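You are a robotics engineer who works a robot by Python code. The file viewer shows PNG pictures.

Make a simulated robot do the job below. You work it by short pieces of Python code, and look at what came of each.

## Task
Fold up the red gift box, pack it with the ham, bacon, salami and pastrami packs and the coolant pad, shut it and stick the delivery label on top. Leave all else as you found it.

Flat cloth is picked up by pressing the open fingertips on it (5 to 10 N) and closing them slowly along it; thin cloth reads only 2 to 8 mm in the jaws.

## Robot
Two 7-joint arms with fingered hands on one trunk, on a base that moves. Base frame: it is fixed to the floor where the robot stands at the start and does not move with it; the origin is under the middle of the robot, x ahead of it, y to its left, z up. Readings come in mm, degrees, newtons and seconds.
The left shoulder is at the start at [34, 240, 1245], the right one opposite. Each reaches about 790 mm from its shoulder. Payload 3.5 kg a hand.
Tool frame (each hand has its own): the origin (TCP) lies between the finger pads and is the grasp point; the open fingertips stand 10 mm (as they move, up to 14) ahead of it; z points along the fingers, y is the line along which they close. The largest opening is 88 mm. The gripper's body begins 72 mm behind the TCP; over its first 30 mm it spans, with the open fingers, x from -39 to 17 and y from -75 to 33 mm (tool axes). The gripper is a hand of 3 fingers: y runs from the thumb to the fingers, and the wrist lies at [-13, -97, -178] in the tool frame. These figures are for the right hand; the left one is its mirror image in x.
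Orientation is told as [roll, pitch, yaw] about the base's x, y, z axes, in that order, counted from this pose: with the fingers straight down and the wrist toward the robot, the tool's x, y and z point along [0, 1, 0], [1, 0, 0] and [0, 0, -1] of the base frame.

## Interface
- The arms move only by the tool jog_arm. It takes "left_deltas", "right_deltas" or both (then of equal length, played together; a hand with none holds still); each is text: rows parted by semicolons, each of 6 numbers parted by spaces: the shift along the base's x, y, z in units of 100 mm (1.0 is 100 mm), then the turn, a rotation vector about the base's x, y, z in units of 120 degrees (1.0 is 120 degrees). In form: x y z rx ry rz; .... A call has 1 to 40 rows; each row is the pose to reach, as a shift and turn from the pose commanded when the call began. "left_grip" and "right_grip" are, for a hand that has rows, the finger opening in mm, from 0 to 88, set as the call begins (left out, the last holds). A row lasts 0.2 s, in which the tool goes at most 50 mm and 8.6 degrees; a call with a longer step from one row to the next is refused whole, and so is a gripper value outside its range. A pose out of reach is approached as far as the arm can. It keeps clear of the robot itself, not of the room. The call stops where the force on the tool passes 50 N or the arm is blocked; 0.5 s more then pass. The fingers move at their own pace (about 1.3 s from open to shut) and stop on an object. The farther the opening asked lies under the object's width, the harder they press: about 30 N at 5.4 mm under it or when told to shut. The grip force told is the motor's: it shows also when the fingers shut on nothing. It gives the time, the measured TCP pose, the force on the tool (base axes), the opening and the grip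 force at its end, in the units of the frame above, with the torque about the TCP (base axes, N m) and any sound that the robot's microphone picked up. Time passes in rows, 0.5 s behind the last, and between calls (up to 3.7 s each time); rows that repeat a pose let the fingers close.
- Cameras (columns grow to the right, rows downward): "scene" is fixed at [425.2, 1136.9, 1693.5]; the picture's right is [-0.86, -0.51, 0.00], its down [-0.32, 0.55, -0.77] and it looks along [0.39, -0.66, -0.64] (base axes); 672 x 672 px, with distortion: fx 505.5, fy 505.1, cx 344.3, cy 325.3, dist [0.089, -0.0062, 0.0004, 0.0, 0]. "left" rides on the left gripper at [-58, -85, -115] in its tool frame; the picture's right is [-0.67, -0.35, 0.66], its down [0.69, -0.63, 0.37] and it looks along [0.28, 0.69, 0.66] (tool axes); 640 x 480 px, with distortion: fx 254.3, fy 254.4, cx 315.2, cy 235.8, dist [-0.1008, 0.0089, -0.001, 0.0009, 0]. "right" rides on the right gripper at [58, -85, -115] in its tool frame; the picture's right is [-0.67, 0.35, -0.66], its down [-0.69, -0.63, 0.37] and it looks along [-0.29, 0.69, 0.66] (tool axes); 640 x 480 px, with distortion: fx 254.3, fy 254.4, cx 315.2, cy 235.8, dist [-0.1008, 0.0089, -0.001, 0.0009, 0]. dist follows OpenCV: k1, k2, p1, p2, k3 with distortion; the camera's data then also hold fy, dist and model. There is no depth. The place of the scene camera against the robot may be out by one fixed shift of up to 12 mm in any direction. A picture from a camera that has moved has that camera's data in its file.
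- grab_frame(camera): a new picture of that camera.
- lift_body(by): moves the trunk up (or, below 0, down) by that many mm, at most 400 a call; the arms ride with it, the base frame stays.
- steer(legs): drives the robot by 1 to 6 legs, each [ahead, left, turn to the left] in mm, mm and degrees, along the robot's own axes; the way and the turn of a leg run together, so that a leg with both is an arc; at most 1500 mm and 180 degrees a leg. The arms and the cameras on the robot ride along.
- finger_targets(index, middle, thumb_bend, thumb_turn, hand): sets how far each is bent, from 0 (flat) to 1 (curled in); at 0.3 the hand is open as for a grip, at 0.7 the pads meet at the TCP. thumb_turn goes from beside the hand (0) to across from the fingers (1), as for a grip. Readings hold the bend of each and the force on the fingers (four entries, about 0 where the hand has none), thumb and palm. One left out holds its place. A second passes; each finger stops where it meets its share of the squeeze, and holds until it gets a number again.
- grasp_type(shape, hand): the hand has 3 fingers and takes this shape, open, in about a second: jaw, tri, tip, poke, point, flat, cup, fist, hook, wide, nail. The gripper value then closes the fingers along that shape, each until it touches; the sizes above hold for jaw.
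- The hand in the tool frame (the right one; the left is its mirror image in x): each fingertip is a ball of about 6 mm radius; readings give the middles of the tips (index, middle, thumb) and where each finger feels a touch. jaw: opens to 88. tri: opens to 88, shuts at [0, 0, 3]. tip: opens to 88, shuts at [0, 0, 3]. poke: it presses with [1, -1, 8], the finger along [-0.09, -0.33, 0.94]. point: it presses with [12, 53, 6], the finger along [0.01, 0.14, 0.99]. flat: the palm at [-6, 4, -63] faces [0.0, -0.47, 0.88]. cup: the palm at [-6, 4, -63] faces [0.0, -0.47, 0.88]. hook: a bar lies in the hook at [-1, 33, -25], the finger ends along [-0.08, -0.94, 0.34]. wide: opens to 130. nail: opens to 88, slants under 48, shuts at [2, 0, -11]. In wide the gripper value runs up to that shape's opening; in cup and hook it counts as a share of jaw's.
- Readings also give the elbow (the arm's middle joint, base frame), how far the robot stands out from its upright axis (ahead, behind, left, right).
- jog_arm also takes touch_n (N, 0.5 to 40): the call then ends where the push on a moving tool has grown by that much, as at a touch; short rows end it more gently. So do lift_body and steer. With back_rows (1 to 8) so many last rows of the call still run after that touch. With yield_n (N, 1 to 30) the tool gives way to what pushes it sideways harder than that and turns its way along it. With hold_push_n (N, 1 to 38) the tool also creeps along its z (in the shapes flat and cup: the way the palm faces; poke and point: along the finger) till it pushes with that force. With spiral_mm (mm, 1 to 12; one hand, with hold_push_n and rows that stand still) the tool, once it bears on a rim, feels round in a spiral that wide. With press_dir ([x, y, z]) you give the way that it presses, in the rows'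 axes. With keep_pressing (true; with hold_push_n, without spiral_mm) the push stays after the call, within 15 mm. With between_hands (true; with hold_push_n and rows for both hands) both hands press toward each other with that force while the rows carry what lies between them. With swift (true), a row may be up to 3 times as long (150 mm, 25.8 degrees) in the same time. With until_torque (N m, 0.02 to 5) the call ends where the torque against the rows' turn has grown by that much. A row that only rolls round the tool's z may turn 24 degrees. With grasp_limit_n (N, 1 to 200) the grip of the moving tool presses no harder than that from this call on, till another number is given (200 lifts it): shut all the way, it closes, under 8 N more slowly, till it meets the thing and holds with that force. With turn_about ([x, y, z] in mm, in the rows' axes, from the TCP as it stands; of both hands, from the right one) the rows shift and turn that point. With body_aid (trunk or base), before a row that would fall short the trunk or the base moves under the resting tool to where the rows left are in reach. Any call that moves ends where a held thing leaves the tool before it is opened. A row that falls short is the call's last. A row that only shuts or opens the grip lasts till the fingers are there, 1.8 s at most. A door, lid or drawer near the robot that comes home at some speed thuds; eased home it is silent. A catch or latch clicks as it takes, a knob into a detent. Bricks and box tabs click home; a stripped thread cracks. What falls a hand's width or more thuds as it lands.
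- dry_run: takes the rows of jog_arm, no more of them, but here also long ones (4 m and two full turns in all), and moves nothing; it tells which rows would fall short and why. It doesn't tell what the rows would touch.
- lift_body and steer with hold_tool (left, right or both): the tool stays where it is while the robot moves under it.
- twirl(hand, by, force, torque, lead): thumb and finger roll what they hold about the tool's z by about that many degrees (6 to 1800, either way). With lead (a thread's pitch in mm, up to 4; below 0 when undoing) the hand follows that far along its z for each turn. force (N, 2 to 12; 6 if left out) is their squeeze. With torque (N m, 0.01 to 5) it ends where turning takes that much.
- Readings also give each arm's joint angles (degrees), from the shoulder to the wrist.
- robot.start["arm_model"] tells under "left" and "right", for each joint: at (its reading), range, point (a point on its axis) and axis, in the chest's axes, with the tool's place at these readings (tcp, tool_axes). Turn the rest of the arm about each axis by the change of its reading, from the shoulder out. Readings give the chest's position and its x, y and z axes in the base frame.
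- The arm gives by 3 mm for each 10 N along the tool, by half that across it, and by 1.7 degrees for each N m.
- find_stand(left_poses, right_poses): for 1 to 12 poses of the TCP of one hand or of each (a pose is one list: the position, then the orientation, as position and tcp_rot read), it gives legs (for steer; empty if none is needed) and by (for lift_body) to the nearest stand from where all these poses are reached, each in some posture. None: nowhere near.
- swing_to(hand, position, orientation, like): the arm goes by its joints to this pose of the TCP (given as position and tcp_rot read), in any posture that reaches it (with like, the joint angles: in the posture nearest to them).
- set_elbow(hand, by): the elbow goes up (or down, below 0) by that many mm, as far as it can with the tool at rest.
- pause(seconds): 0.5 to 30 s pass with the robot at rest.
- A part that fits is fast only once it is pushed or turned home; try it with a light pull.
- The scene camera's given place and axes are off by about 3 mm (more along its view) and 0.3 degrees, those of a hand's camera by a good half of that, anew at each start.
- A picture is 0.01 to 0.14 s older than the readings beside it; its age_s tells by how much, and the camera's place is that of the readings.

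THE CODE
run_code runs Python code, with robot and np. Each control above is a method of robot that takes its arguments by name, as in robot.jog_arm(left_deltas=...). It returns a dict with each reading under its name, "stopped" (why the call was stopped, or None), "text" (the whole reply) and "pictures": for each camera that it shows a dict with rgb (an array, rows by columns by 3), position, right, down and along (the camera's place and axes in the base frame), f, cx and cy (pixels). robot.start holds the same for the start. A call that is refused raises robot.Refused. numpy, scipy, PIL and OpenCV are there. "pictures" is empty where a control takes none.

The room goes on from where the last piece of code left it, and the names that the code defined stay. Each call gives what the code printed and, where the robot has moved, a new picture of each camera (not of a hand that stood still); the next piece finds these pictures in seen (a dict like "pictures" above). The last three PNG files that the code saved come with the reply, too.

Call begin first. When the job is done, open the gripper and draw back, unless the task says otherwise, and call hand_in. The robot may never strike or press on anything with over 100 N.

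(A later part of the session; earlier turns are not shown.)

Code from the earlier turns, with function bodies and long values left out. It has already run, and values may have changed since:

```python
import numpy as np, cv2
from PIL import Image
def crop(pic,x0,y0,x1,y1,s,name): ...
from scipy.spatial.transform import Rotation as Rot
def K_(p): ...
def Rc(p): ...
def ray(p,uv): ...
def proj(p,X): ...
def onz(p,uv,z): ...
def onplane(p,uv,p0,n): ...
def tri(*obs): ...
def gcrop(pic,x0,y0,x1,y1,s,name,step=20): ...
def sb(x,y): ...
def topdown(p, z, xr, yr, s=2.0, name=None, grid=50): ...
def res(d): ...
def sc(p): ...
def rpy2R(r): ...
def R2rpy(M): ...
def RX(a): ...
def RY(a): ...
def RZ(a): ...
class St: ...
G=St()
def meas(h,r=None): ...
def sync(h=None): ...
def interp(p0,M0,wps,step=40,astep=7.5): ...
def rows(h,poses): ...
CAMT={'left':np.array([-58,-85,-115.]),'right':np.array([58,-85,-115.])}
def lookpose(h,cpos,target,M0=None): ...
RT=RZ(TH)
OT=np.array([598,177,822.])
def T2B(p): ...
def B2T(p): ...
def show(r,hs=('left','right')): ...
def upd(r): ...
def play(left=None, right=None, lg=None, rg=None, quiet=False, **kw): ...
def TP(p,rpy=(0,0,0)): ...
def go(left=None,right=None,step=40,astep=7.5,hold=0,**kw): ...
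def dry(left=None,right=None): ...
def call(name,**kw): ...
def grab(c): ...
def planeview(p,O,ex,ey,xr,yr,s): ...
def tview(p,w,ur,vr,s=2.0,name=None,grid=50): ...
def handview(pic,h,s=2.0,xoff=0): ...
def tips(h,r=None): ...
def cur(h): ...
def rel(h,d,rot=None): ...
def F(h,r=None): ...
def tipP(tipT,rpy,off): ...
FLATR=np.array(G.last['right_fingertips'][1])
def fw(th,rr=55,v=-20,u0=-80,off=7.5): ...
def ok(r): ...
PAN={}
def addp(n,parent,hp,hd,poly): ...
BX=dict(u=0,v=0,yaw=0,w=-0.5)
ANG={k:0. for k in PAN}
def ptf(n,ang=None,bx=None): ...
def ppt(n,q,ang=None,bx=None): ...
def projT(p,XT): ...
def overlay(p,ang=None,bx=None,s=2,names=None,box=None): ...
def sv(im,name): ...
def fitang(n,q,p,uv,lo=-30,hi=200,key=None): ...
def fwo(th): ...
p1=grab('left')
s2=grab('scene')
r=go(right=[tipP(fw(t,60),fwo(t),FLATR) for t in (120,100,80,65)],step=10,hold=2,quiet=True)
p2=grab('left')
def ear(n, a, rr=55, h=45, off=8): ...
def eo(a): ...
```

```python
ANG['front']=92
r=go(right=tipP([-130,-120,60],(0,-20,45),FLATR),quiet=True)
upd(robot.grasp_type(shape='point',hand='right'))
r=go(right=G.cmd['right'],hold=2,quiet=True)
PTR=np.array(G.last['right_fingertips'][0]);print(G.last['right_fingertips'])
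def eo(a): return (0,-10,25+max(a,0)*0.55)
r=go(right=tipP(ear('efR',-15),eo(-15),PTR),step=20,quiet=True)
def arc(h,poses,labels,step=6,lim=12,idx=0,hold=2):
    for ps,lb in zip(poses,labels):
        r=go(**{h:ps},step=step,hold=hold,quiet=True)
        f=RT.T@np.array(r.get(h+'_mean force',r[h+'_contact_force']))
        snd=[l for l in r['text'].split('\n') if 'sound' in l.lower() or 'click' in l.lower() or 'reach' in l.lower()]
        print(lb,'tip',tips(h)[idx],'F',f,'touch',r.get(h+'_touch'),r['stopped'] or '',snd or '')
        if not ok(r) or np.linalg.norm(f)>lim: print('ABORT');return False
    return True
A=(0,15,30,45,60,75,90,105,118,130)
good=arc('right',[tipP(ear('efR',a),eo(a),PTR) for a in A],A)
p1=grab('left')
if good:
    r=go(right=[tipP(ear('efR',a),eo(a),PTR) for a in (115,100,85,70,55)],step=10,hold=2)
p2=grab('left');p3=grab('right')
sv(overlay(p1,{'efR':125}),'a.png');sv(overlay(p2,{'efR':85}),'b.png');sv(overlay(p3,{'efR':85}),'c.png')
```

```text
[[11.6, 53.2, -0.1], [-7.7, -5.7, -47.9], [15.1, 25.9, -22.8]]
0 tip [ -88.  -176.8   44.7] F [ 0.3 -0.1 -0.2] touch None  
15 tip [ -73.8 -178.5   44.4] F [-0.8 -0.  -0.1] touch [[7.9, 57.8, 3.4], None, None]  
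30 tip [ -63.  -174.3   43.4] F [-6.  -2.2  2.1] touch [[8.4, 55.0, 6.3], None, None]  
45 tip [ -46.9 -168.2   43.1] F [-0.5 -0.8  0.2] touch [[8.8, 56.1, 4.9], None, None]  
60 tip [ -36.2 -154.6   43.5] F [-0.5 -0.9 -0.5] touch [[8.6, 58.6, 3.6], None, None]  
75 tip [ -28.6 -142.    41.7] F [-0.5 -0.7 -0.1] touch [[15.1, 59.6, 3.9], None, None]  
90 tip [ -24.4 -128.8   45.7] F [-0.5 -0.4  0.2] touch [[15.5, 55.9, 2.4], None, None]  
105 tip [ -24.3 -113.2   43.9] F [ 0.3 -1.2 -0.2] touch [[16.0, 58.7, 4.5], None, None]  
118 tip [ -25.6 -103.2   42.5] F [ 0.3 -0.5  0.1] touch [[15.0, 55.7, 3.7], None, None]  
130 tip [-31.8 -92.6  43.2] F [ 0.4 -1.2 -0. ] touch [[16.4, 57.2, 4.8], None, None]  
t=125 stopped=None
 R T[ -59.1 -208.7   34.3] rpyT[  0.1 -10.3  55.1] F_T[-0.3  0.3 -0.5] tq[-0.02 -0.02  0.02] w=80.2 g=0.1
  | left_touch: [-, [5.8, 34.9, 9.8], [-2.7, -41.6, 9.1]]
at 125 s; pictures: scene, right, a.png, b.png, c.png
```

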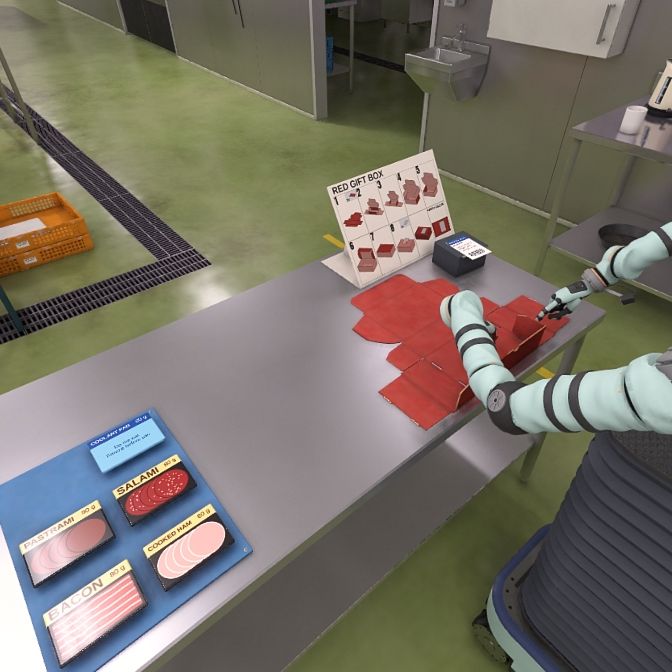

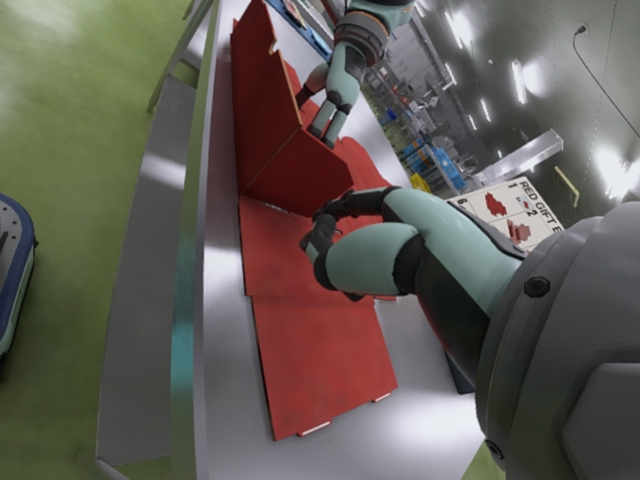

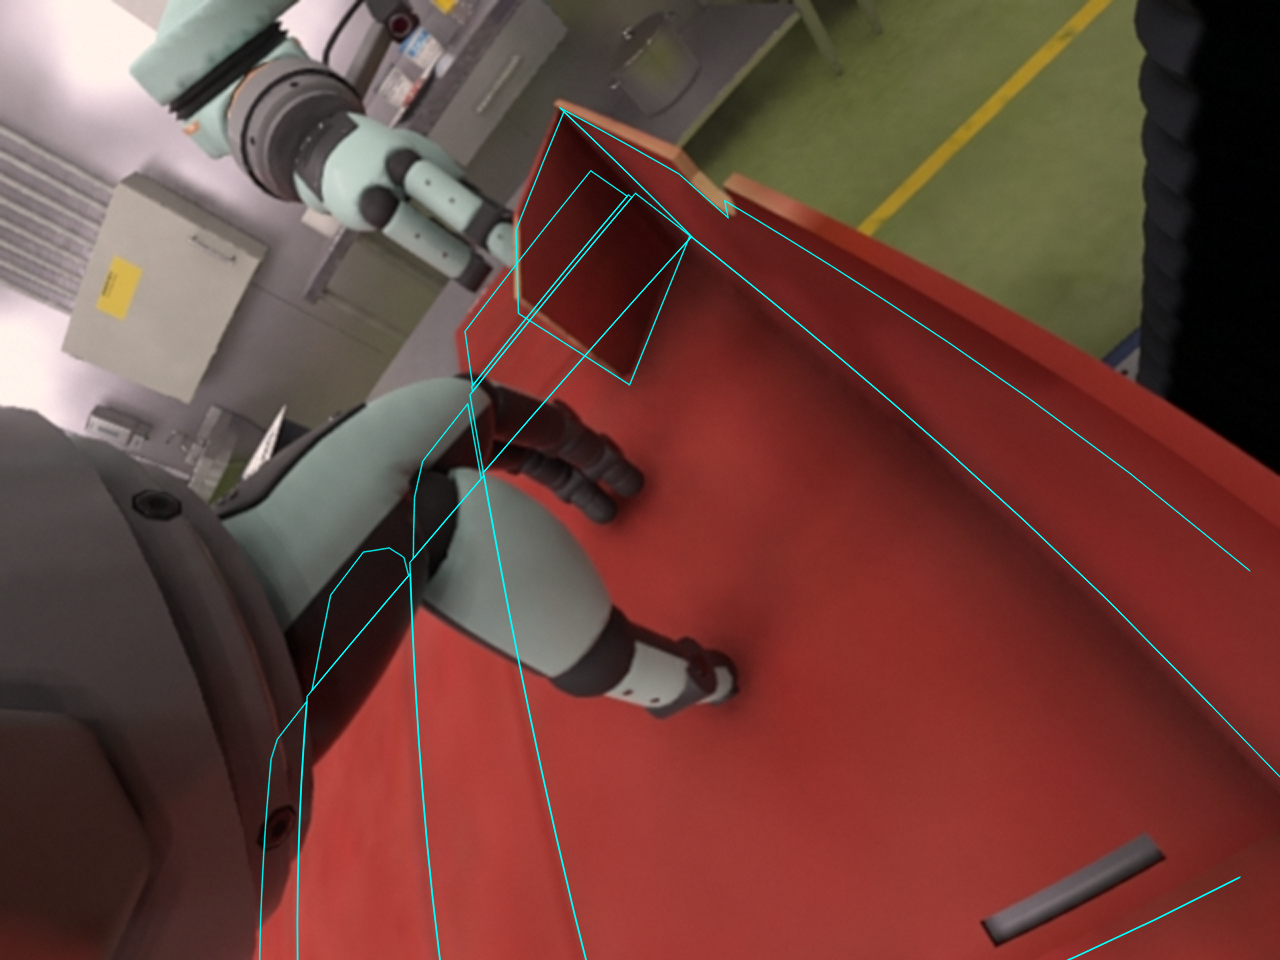

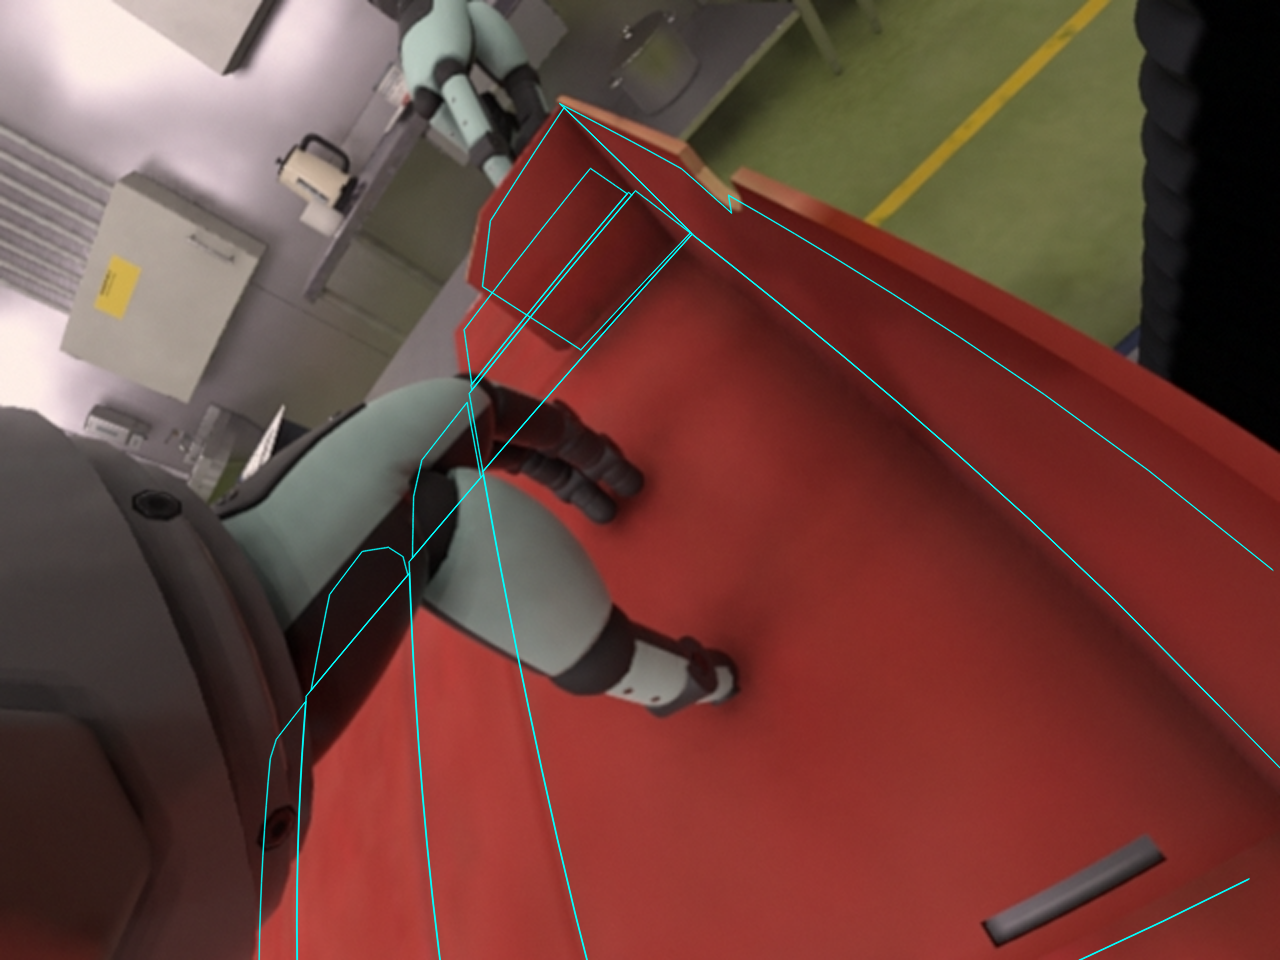

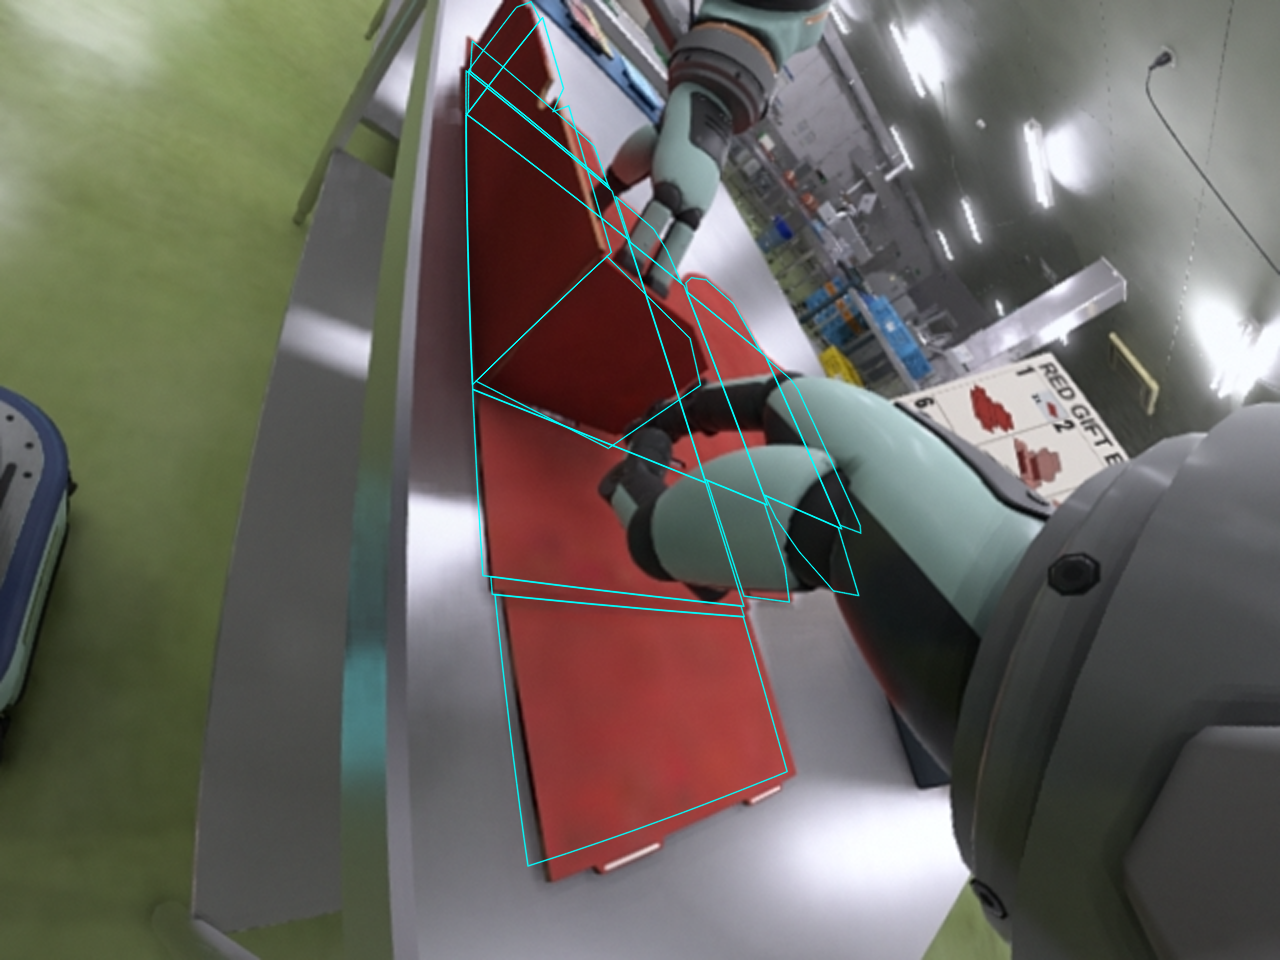

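```python
def campose(h,cT,rpy):
    M=rpy2R(rpy);return TP(np.array(cT,float)-M@CAMT[h],M)
r=go(right=[rel('right',[0,-10,70]),campose('right',[-50,-150,270],(0,15,20))],hold=2)
pr=grab('right')
tview(pr,1,(-130,200),(-300,60),3,'a.png');sv(overlay(pr,{'efR':80,'front':88}),'b.png')
```

```text
t=127 stopped=None
 R T[  17.7 -186.9  137.4] rpyT[-0.1 14.9 20.1] F_T[ 0.  -0.4  0.5] tq[ 0.01 -0.01 -0.03] w=80.2 g=0.1
  | left_touch: [-, [6.2, 35.8, 9.7], [-3.8, -41.5, 9.7]]
at 127 s; pictures: scene, right, a.png, b.png
```

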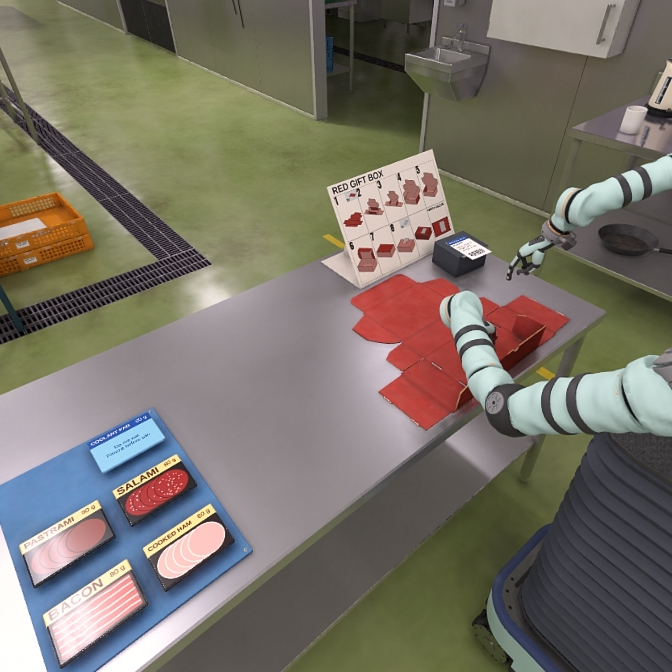

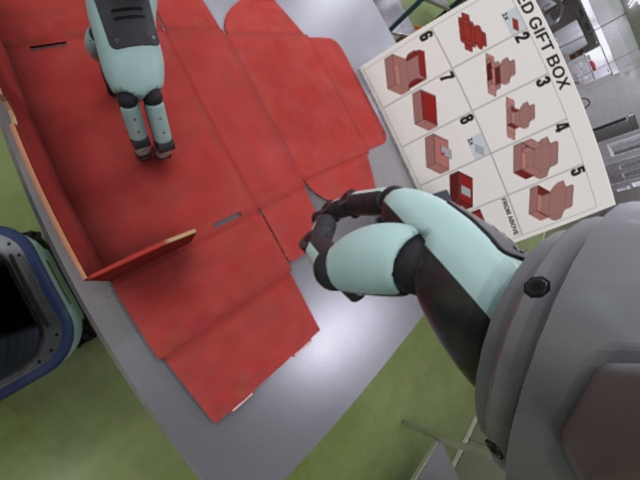

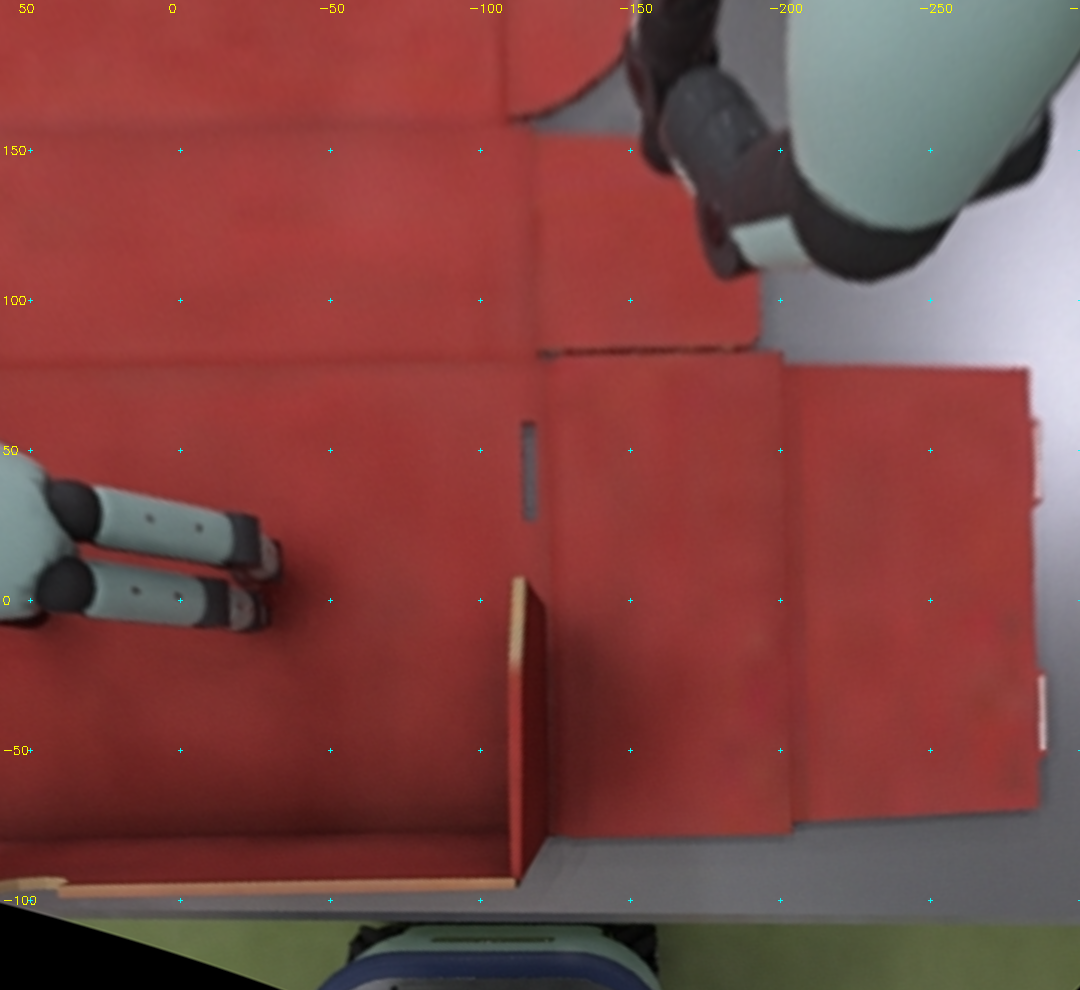

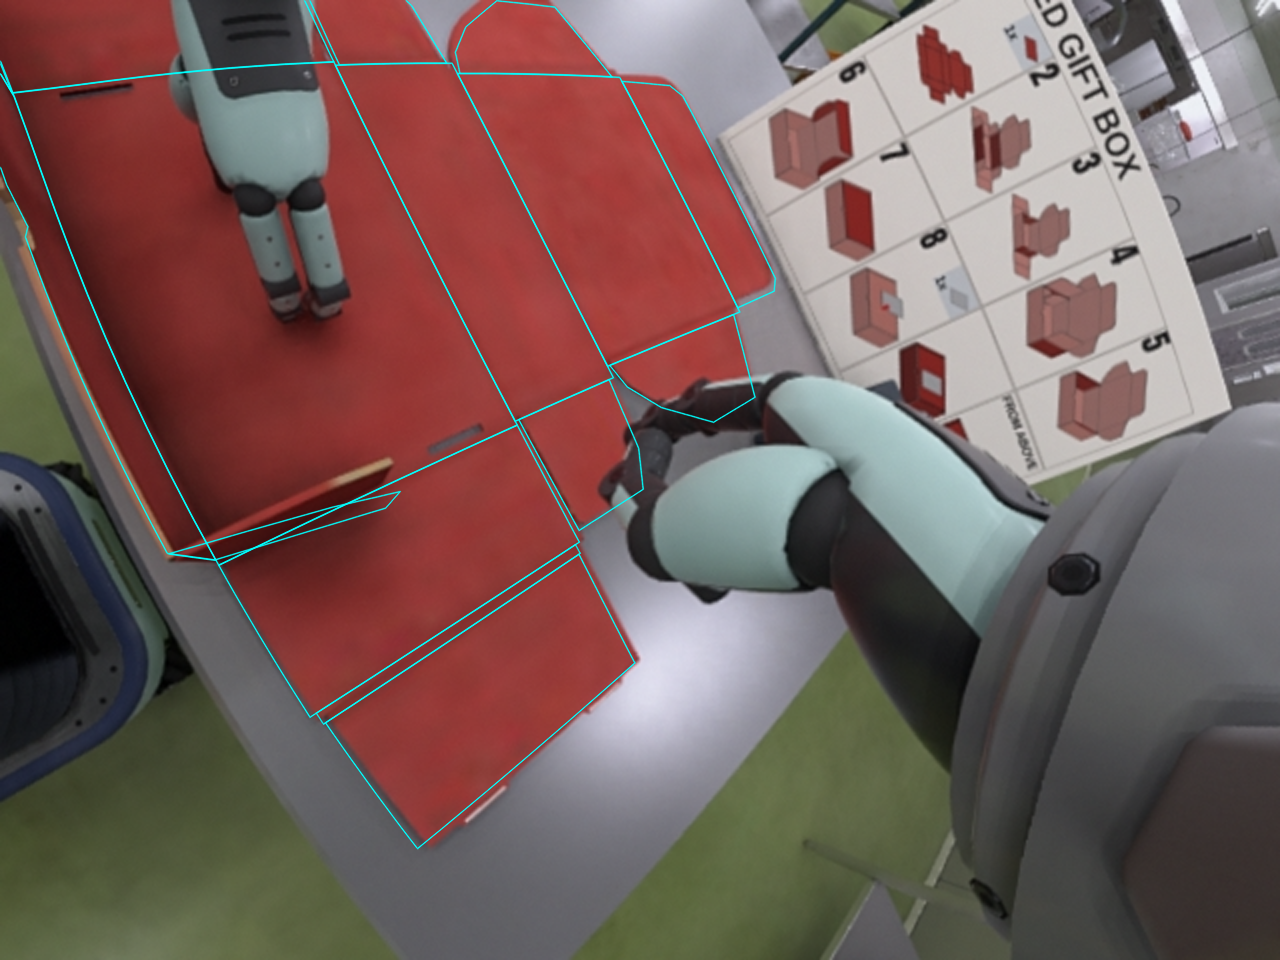

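```python
ANG.update(front=89,efR=89);BX.update(u=0,v=0.5,yaw=0.9)
BODY=[((-13,-97,-178),(-13,-97,-178),52),((-13,-58,-122),(-13,-75,-146),36),((0,-42,-98),(5,18,-68),14),((-16,-42,-98),(-9,24,-68),14),
      ((62,-95,-125),(68,-110,-140),20),((20,-70,-125),(62,-100,-130),12)]
def chain(P_,r): return [(a,b,rr) for a,b,rr in zip(P_[:-1],P_[1:],r)]
def jawc(g):
    t=g/88
    def L(a,b): return tuple(np.array(a)*(1-t)+np.array(b)*t)
    return chain([(7,22,-66),L((6,12,-22),(6,35,-25)),L((5,6,3),(5,49,2))],[7,6])+chain([(-8,28,-68),L((-9,24,-25),(-9,50,-35)),L((-9,6,3),(-9,50,3))],[7,6])+chain([(8,-28,-75),L((3,-27,-37),(3,-40,-38)),L((0,-7,3),(0,-50,1))],[13,7])
MIDC=chain([(-8,28,-68),(-8,25,-20),(-8,0,-23),(-8,-5,-43)],[7,7,6])
SH={'point':chain([(8,22,-66),(10,34,-25),(11,52,1)],[7,6])+MIDC+chain([(8,-22,-75),(8,-20,-38),(12,5,-16),(16,26,-23)],[13,8,6]),
    'flat':chain([(8,22,-66),(9,55,-38),(9,77,-16)],[7,6])+chain([(-8,28,-68),(-8,65,-38),(-8,88,-15)],[7,6])+chain([(12,-20,-80),(25,8,-52),(39,43,-36)],[13,8]),
    'thumbnail':chain([(8,-28,-75),(3,-40,-40),(0,-48,-14),(0,-25,-12)],[13,7,6])+MIDC+chain([(8,22,-66),(8,20,-22),(8,0,-25),(8,-5,-40)],[7,7,6])}
def handpts(h,shape,pose):
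    caps=BODY+(jawc(shape) if not isinstance(shape,str) else SH[shape])
    p,M=pose;p=B2T(p);M=RT.T@M
    Q=[];Rr=[]
    for a,b,r_ in caps:
        a=np.array(a,float);b=np.array(b,float);n=int(np.linalg.norm(b-a)/4)+1
        Q.append(a+(b-a)*np.linspace(0,1,n+1)[:,None]);Rr+= [r_]*(n+1)
    Q=np.vstack(Q);Qt=Q.copy()
    if h=='left':Q=Q*[-1,1,1]
    return p+Q@M.T,np.array(Rr),Qt
def pdist(n,X,ang=None,bx=None):
    Rm,t=ptf(n,ang,bx);Lq=(X-t)@Rm;poly=PAN[n][3][:,:2].astype(np.float32)
    d2=np.array([max(0,-cv2.pointPolygonTest(poly,(float(a),float(b)),True)) for a,b in Lq[:,:2]])
    return np.hypot(d2,Lq[:,2])-1.5
def clear(h,shape,pose,ang=None,skip=None,rad=14,thr=12,bx=None):
    X,Rr,Qt=handpts(h,shape,pose)
    m=np.ones(len(X),bool)
    if skip is not None:
        for s_ in np.atleast_2d(skip): m&=np.linalg.norm(Qt-s_*([-1,1,1] if h=='left' else [1,1,1]),axis=1)>rad
    out={}
    for n in PAN:
        d=pdist(n,X[m],ang,bx)-Rr[m];i=np.argmin(d)
        if d[i]<thr: out[n]=(round(float(d[i])),tuple(int(x) for x in Qt[m][i]))
    d=X[m][:,2]+2-Rr[m]+np.where(X[m][:,0]+Rr[m]<-105,999,0);i=np.argmin(d)
    if d[i]<thr: out['table']=(round(float(d[i])),tuple(int(x) for x in Qt[m][i]))
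    return out
def hold(h,pT,rpy,g=60,N=20,via=None):
    r=go(**{h:(via or [])+[TP([pT[0],pT[1],24],rpy)]},**{h[0]+'g':g},hold=2,quiet=True)
    if not ok(r): show(r,[h]);return False
    r=go(**{h:rel(h,[0,0,-22])},step=4,touch_n=3,quiet=True)
    if B2T(r[h+'_position'])[2]>14: print('early touch');show(r,[h]);return False
    r=go(**{h:G.cmd[h]},hold=10,hold_push_n=N,keep_pressing=True);print(tips(h));return True
sync('left')
r=go(left=[rel('left',[0,0,110]),TP([-20,200,150],(0,0,-45))],quiet=True)
upd(robot.grasp_type(shape='jaw',hand='right'))
print(clear('right',60,TP([0,-10,10],(0,0,45)),{'back':85,'lid':20}))
hold('right',(0,-10),(0,0,45),via=[TP([0,-10,130],(0,0,45))])
print(B2T(G.last['right_elbow']),B2T(G.last['left_elbow']))
```

```text
{'base': (0, (-9, 35, 3)), 'table': (3, (-9, 35, 3))}
t=138 stopped=None
 R T[ 0.5 -9.5  9.5] rpyT[-0.1 -0.2 44.8] F_T[-0.9 -1.2 19.6] tq[ 0.08 -0.17 -0.1 ] w=59.4 g=0.0
  | right_touch: [[8.8, 39.7, 9.7], [-8.3, 35.2, 10.4], [3.1, -41.2, 9.4]]
[[ 22.3  19.5   6.3]
 [ 31.5   8.4   6.5]
 [-26.2 -35.5   6.8]]
[-173.8 -322.6  314.3] [-306.1  424.7  225.6]
at 138 s; pictures: scene, right, left
```

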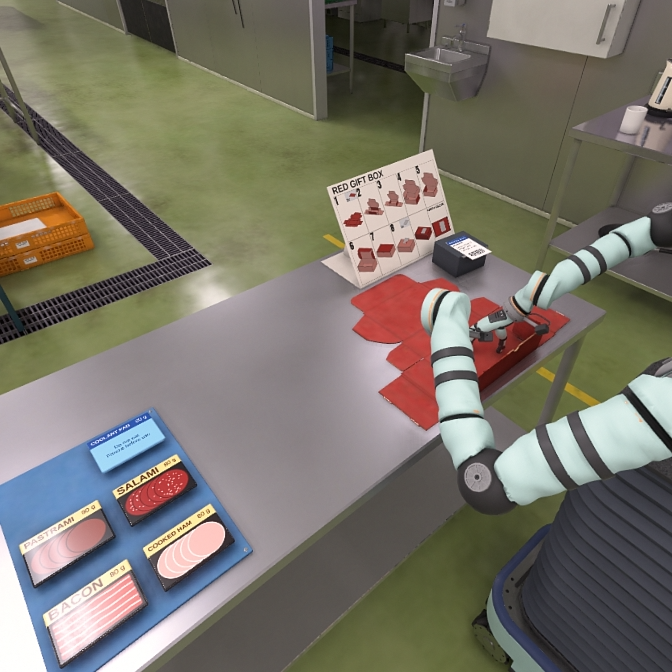

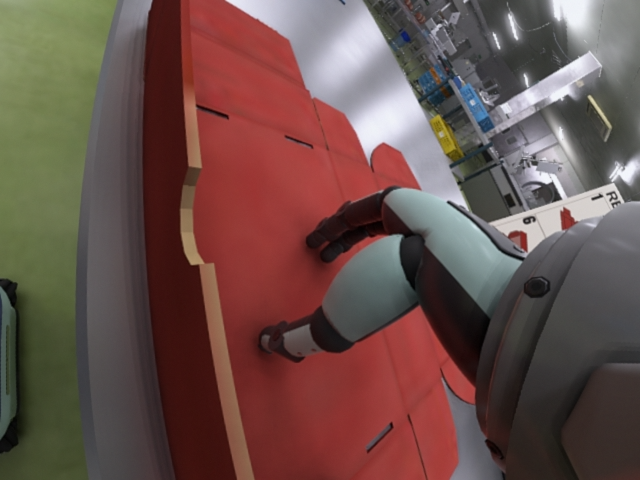

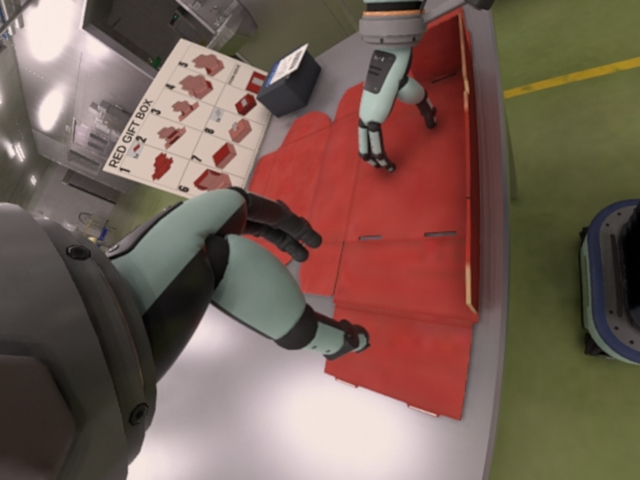

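```python
upd(robot.grasp_type(shape='point',hand='left'))
r=go(left=G.cmd['left'],hold=2,quiet=True)
PTL=np.array(G.last['left_fingertips'][0]);print(PTL)
def eoL(a): return (0,-5,-(25+max(a,0)*0.55))
A=(0,15,25,35,45,60,75,90,105,118,130)
for a in (0,45,90,130): print(a,clear('left','point',tipP(ear('efL',a,58,24),eoL(a),PTL),{'efL':a},skip=PTL,thr=6))
r=go(left=[tipP(ear('efL',-22,58,130),eoL(0),PTL),tipP(ear('efL',-22,58,24),eoL(0),PTL)],step=25)
good=ok(r) and arc('left',[tipP(ear('efL',a,58,24),eoL(a),PTL) for a in A],A,lim=8)
if good:
    r=go(left=[tipP(ear('efL',a,58,24),eoL(a),PTL) for a in (115,100,85,70,55)],step=10,hold=2)
    r=go(left=[rel('left',[0,10,90]),campose('left',[-50,150,270],(0,15,-20))],hold=2)
pl=grab('left');tview(pl,1,(-130,200),(-60,300),3,'a.png');sv(overlay(pl,{'efL':89}),'b.png')
```

```text
[-12.1  52.4  -0.2]
0 {}
45 {}
90 {}
130 {}
t=144 stopped=None
 L T[-155.3  203.4   11.4] rpyT[ -0.9  -3.7 -25.5] F_T[-0.5 -0.2  0.1] tq[-0.02  0.    0.03] w=0.1 g=0.0
  | right_touch: [-, [-7.0, 37.0, 9.9], [4.4, -40.2, 8.9]]
0 tip [-92.4 178.   16.4] F [-0.2  0.2 -0. ] touch None  
15 tip [-75.9 180.9  16.1] F [-0.7  0.   0.1] touch [[-8.5, 58.0, -3.0], None, None]  
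25 tip [-67.7 179.3  16.7] F [-0.6 -0.1 -0.7] touch [[-9.2, 58.1, -2.7], None, None]  
35 tip [-57.5 172.2  15.8] F [-0.8  0.4 -0.4] touch [[-9.1, 60.3, -3.4], None, None]  
45 tip [-50.4 166.7  15.7] F [-0.7  0.9 -0.1] touch [[-8.4, 58.3, -3.1], None, None]  
60 tip [-38.6 155.4  16.2] F [-0.2  0.8 -0.4] touch [[-9.0, 59.0, -3.6], None, None]  
75 tip [-28.5 146.2  17.6] F [-0.4  0.6  0. ] touch [[-9.0, 56.6, -2.5], None, None]  
90 tip [-25.1 128.8  16.3] F [-0.3  0.8 -0.2] touch [[-13.9, 58.3, 2.5], None, None]  
105 tip [-23.7 113.1  15.7] F [ 0.1  0.9 -0. ] touch [[-16.3, 58.7, -0.7], None, None]  
118 tip [-27.1 102.   15.6] F [ 0.5  0.7 -0.1] touch [[-15.2, 57.3, 0.7], None, None]  
130 tip [-33.6  88.7  17.3] F [0.6 1.1 0. ] touch [[-16.4, 57.1, 3.8], None, None]  
t=163 stopped=None
 L T[-60.3 210.2  12.1] rpyT[ -0.7  -3.8 -55.6] F_T[-0.5  0.1 -0.1] tq[0.01 0.   0.  ] w=80.8 g=0.0
  | right_touch: [-, [-8.1, 35.9, 11.0], [3.4, -41.2, 8.2]]
t=166 stopped=None
 L T[ 16.3 187.6 131.2] rpyT[ -1.   15.9 -20.3] F_T[ 1.6 -0.5  0.1] tq[-0.03  0.01  0.02] w=80.8 g=0.1
  | right_touch: [-, [-7.8, 36.1, 10.4], [3.6, -41.2, 9.3]]
at 166 s; pictures: scene, left, a.png, b.png
```

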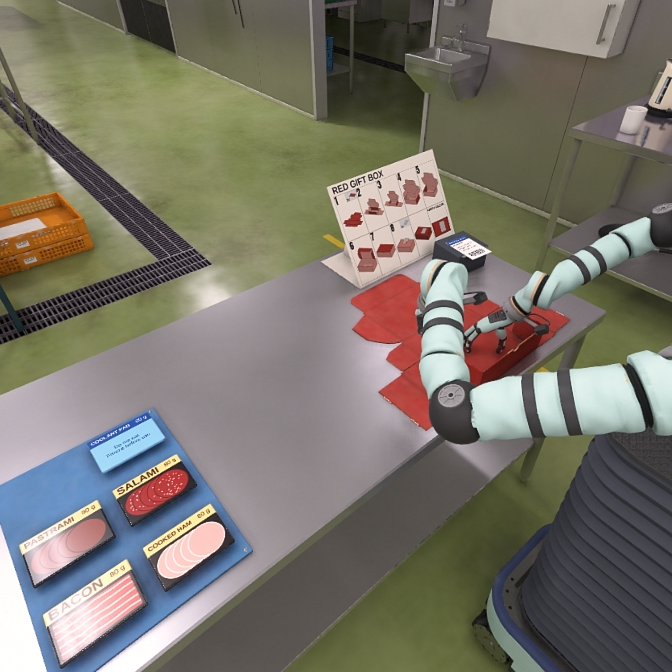

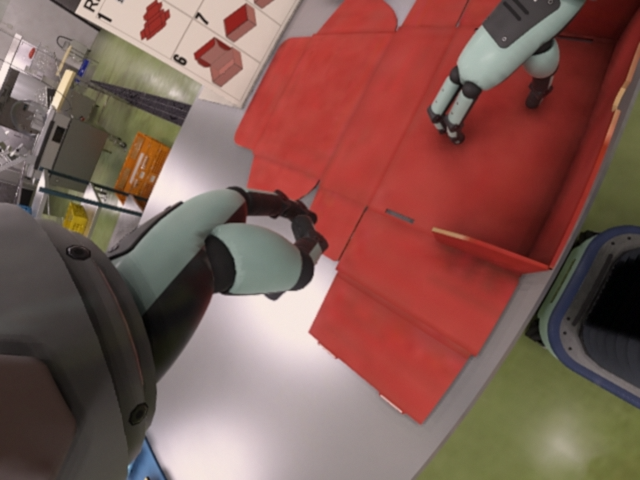

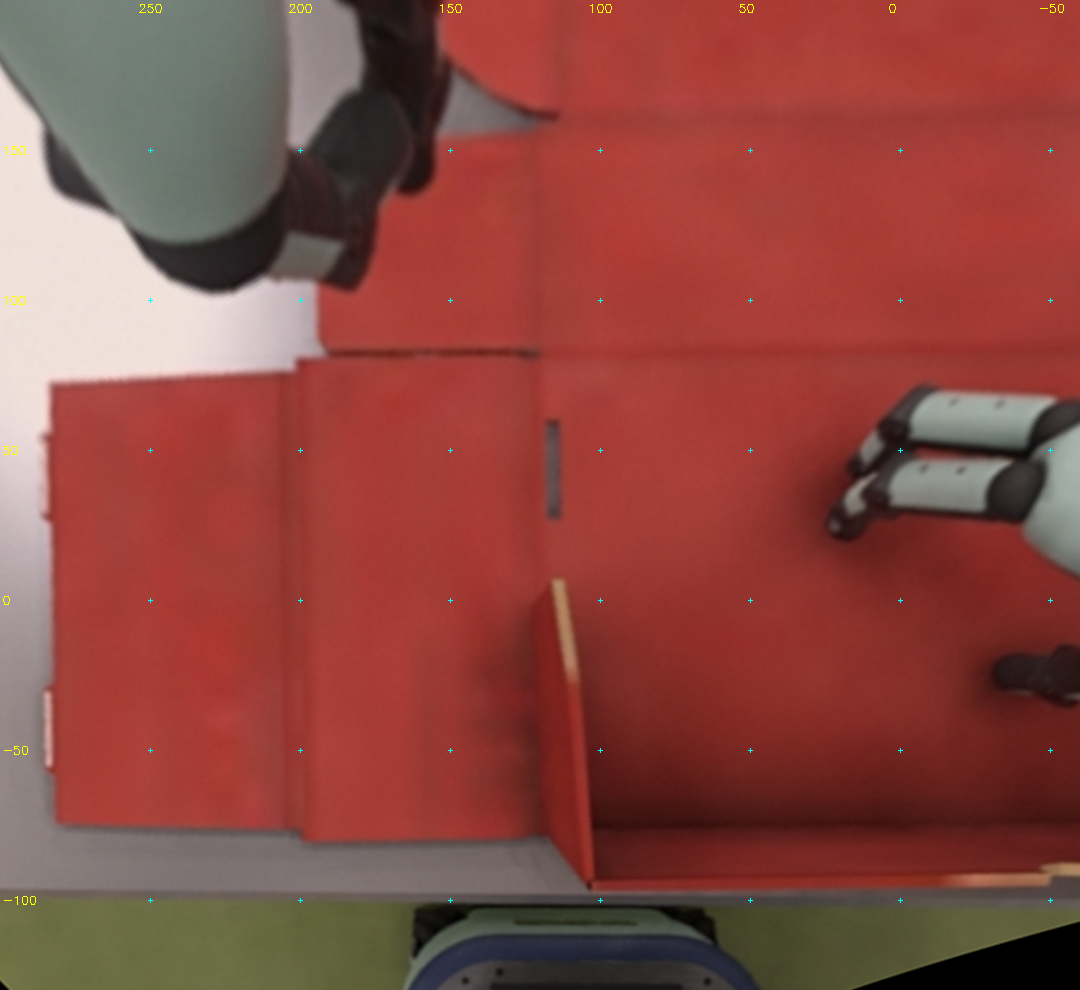

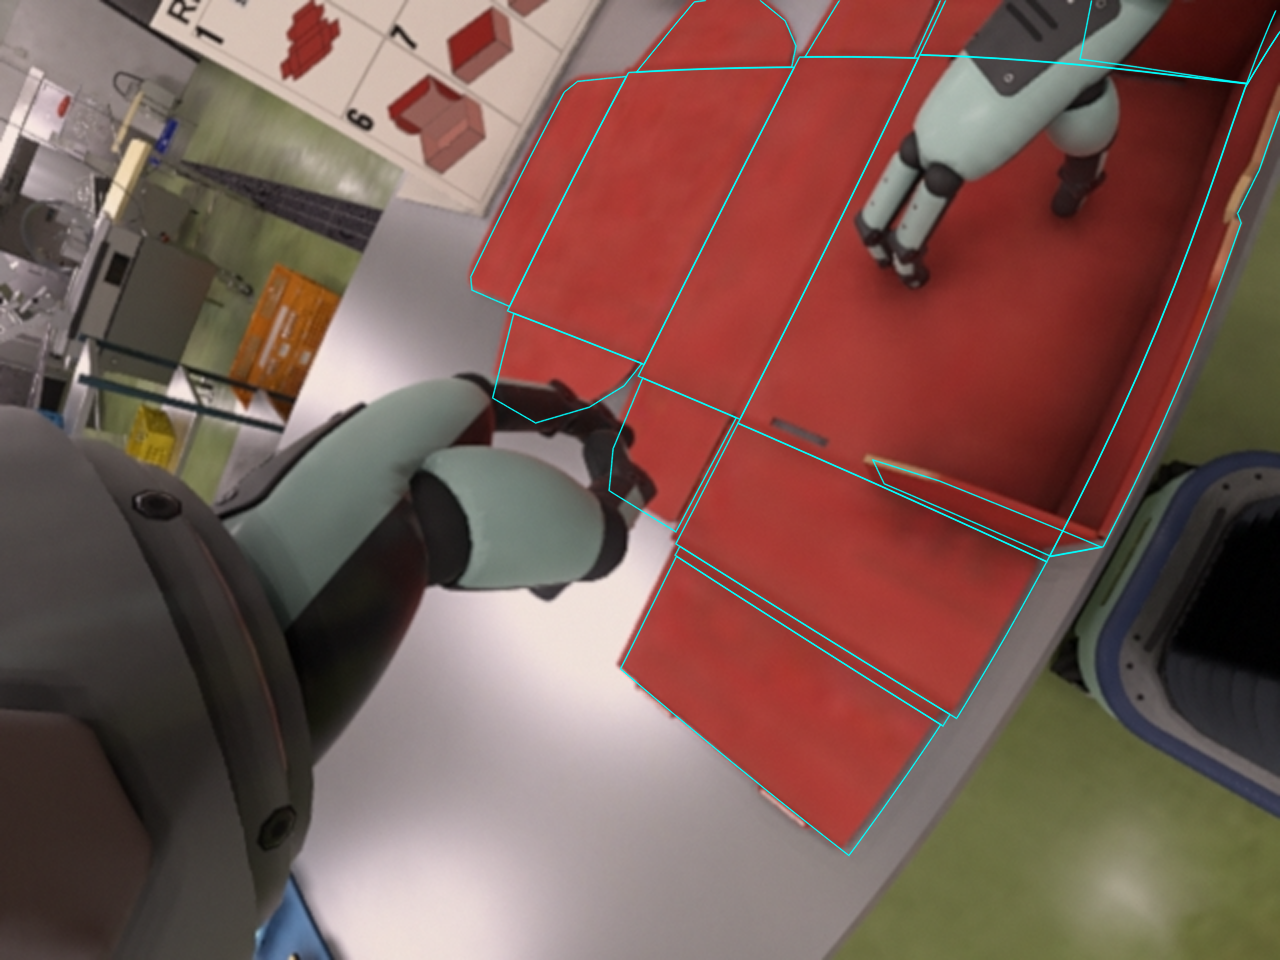

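```python
ANG.update(efL=86);BX.update(u=0.5,v=0,yaw=0.7)
sync('left')
r=go(left=TP([40,260,150],(0,0,-50)),quiet=True)
r=call('steer',legs=[[80,0,0]],hold_tool='right')
print(B2T([*r['robot x, y, heading'][:2],0]),r['stands out'],tips('right'))
upd(robot.grasp_type(shape='nail',hand='left'))
r=go(left=G.cmd['left'],lg=44,hold=2,quiet=True);print(r['left_fingertips'],r['left_bend'])
r=upd(robot.finger_targets(index=0.95,hand='left'));print(r['left_fingertips'],r['left_bend'])
r=go(left=G.cmd['left'],hold=2,quiet=True);print(r['left_fingertips'],r['left_bend'])
THL=np.array(r['left_fingertips'][2])
for yaw,pt in((-55,[190,185,5]),(-70,[235,200,5]),(-90,[250,200,5])):
    dry(left=tipP(pt,(0,0,yaw),THL))
```

```text
t=170 stopped=None
 L T[122.7 259.6 147.8] rpyT[ -0.1   0.1 -49.8] F_T[ 0.4 -0.5 -0.4] tq[ 0.04 -0.01 -0.02] w=80.8 g=0.0
 R T[ 0.4 -7.5  9.4] rpyT[-0.1 -0.4 44.9] F_T[-1.4  0.6 20.5] tq[-0.   -0.05 -0.02] w=59.7 g=0.1
  | right_touch: [-, [-8.2, 36.1, 10.1], [3.4, -41.7, 9.1]]
[-405.9    0.9 -822. ] [562.0, 262.0, 529.0, 415.0] [[ 22.8  21.3   7.3]
 [ 32.   11.4   6.8]
 [-26.  -33.2   5.8]]
[[-0.8, 28.2, -11.5], [6.9, -4.2, -38.5], [0.3, -29.7, -10.6]] [0.58, 0.93, 0.38, 1.0]
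[[-4.1, -8.3, -32.0], [6.9, -4.2, -38.5], [0.3, -29.7, -10.6]] [0.89, 0.93, 0.38, 1.0]
[[-4.1, -9.4, -41.1], [6.9, -4.2, -38.5], [0.3, -29.7, -10.6]] [0.95, 0.93, 0.38, 1.0]
every row is in reach
left hand would fall short: row 1 (row 1: the arm is stretched; short by 47.0 mm and 4.0 degrees; the last pose is in reach with the trunk moved by -150.0 mm; with body_aid the robot looks for a place from which the rows are in reach)
left hand would fall short: row 1 (row 1: the arm is stretched; short by 75.0 mm and 14.0 degrees; the last pose is in reach with the trunk moved by -200.0 mm; with body_aid the robot looks for a place from which the rows are in reach)
at 174 s; pictures: scene, left
```

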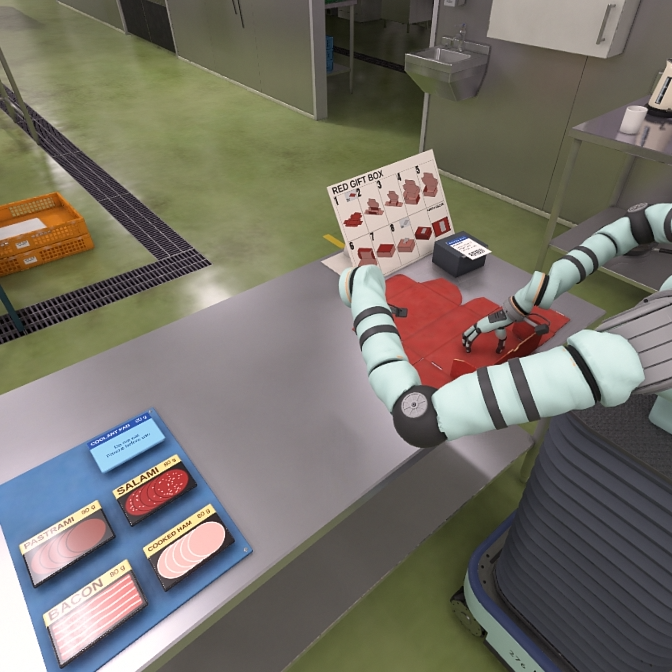

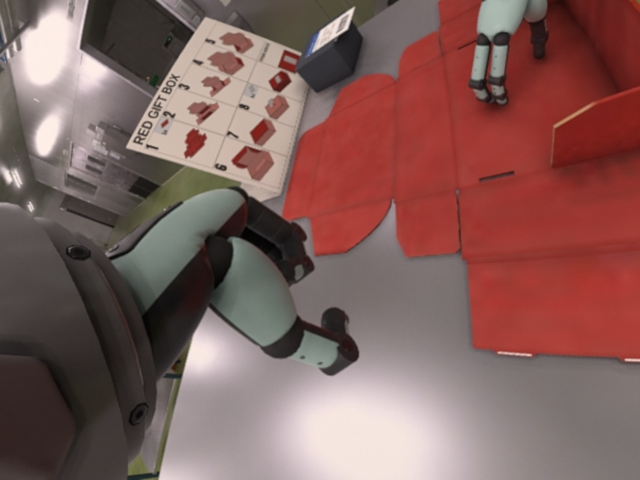

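```python
on=(0,3,-55)
r=go(left=[tipP([191,187,60],on,THL),tipP([191,187,16],on,THL)],step=25,quiet=True)
r=go(left=rel('left',[0,0,-18]),step=3,touch_n=2.5)
r=go(left=G.cmd['left'],hold=3,hold_push_n=3)
print(tips('left'),r['left_touch'],r['left_fingertips'])
pl=grab('left');pr=grab('right')
sv(overlay(pl,s=4,box=(240,200,480,420)),'a.png');sv(overlay(pr,s=4,box=(260,40,500,240)),'b.png')
```

```text
t=179 stopped=stopped in row 6 (left hand): the force on the tool changed by as much as was asked; the commanded pose now lies on the row's line, as far along as the tool got
 L T[207.1 163.9  -7.1] rpyT[  0.2   3.1 -54.7] F_T[-0.3  0.1  0.6] tq[ 0.01  0.03 -0.02] w=21.0 g=0.2
  | left_touch: [-, -, [1.5, -25.2, -4.6]]
  | right_touch: [-, [-8.3, 36.0, 9.6], [2.5, -41.1, 9.6]]
t=180 stopped=None
 L T[208.4 163.8  -5.9] rpyT[  0.2   3.1 -54.8] F_T[-0.3  0.6  3.7] tq[0.04 0.04 0.01] w=21.1 g=1.1
  | left_touch: [-, -, [1.9, -25.3, -3.9]]
  | right_touch: [-, [-7.8, 36.3, 10.0], [3.5, -40.7, 9.1]]
[[200.8 167.2  35.6]
 [212.7 169.4  32.8]
 [191.8 187.7   6.3]] [None, None, [1.9, -25.3, -3.9]] [[-4.1, -9.4, -41.1], [6.9, -4.2, -38.5], [0.3, -29.7, -10.6]]
at 180 s; pictures: scene, left, a.png, b.png
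```

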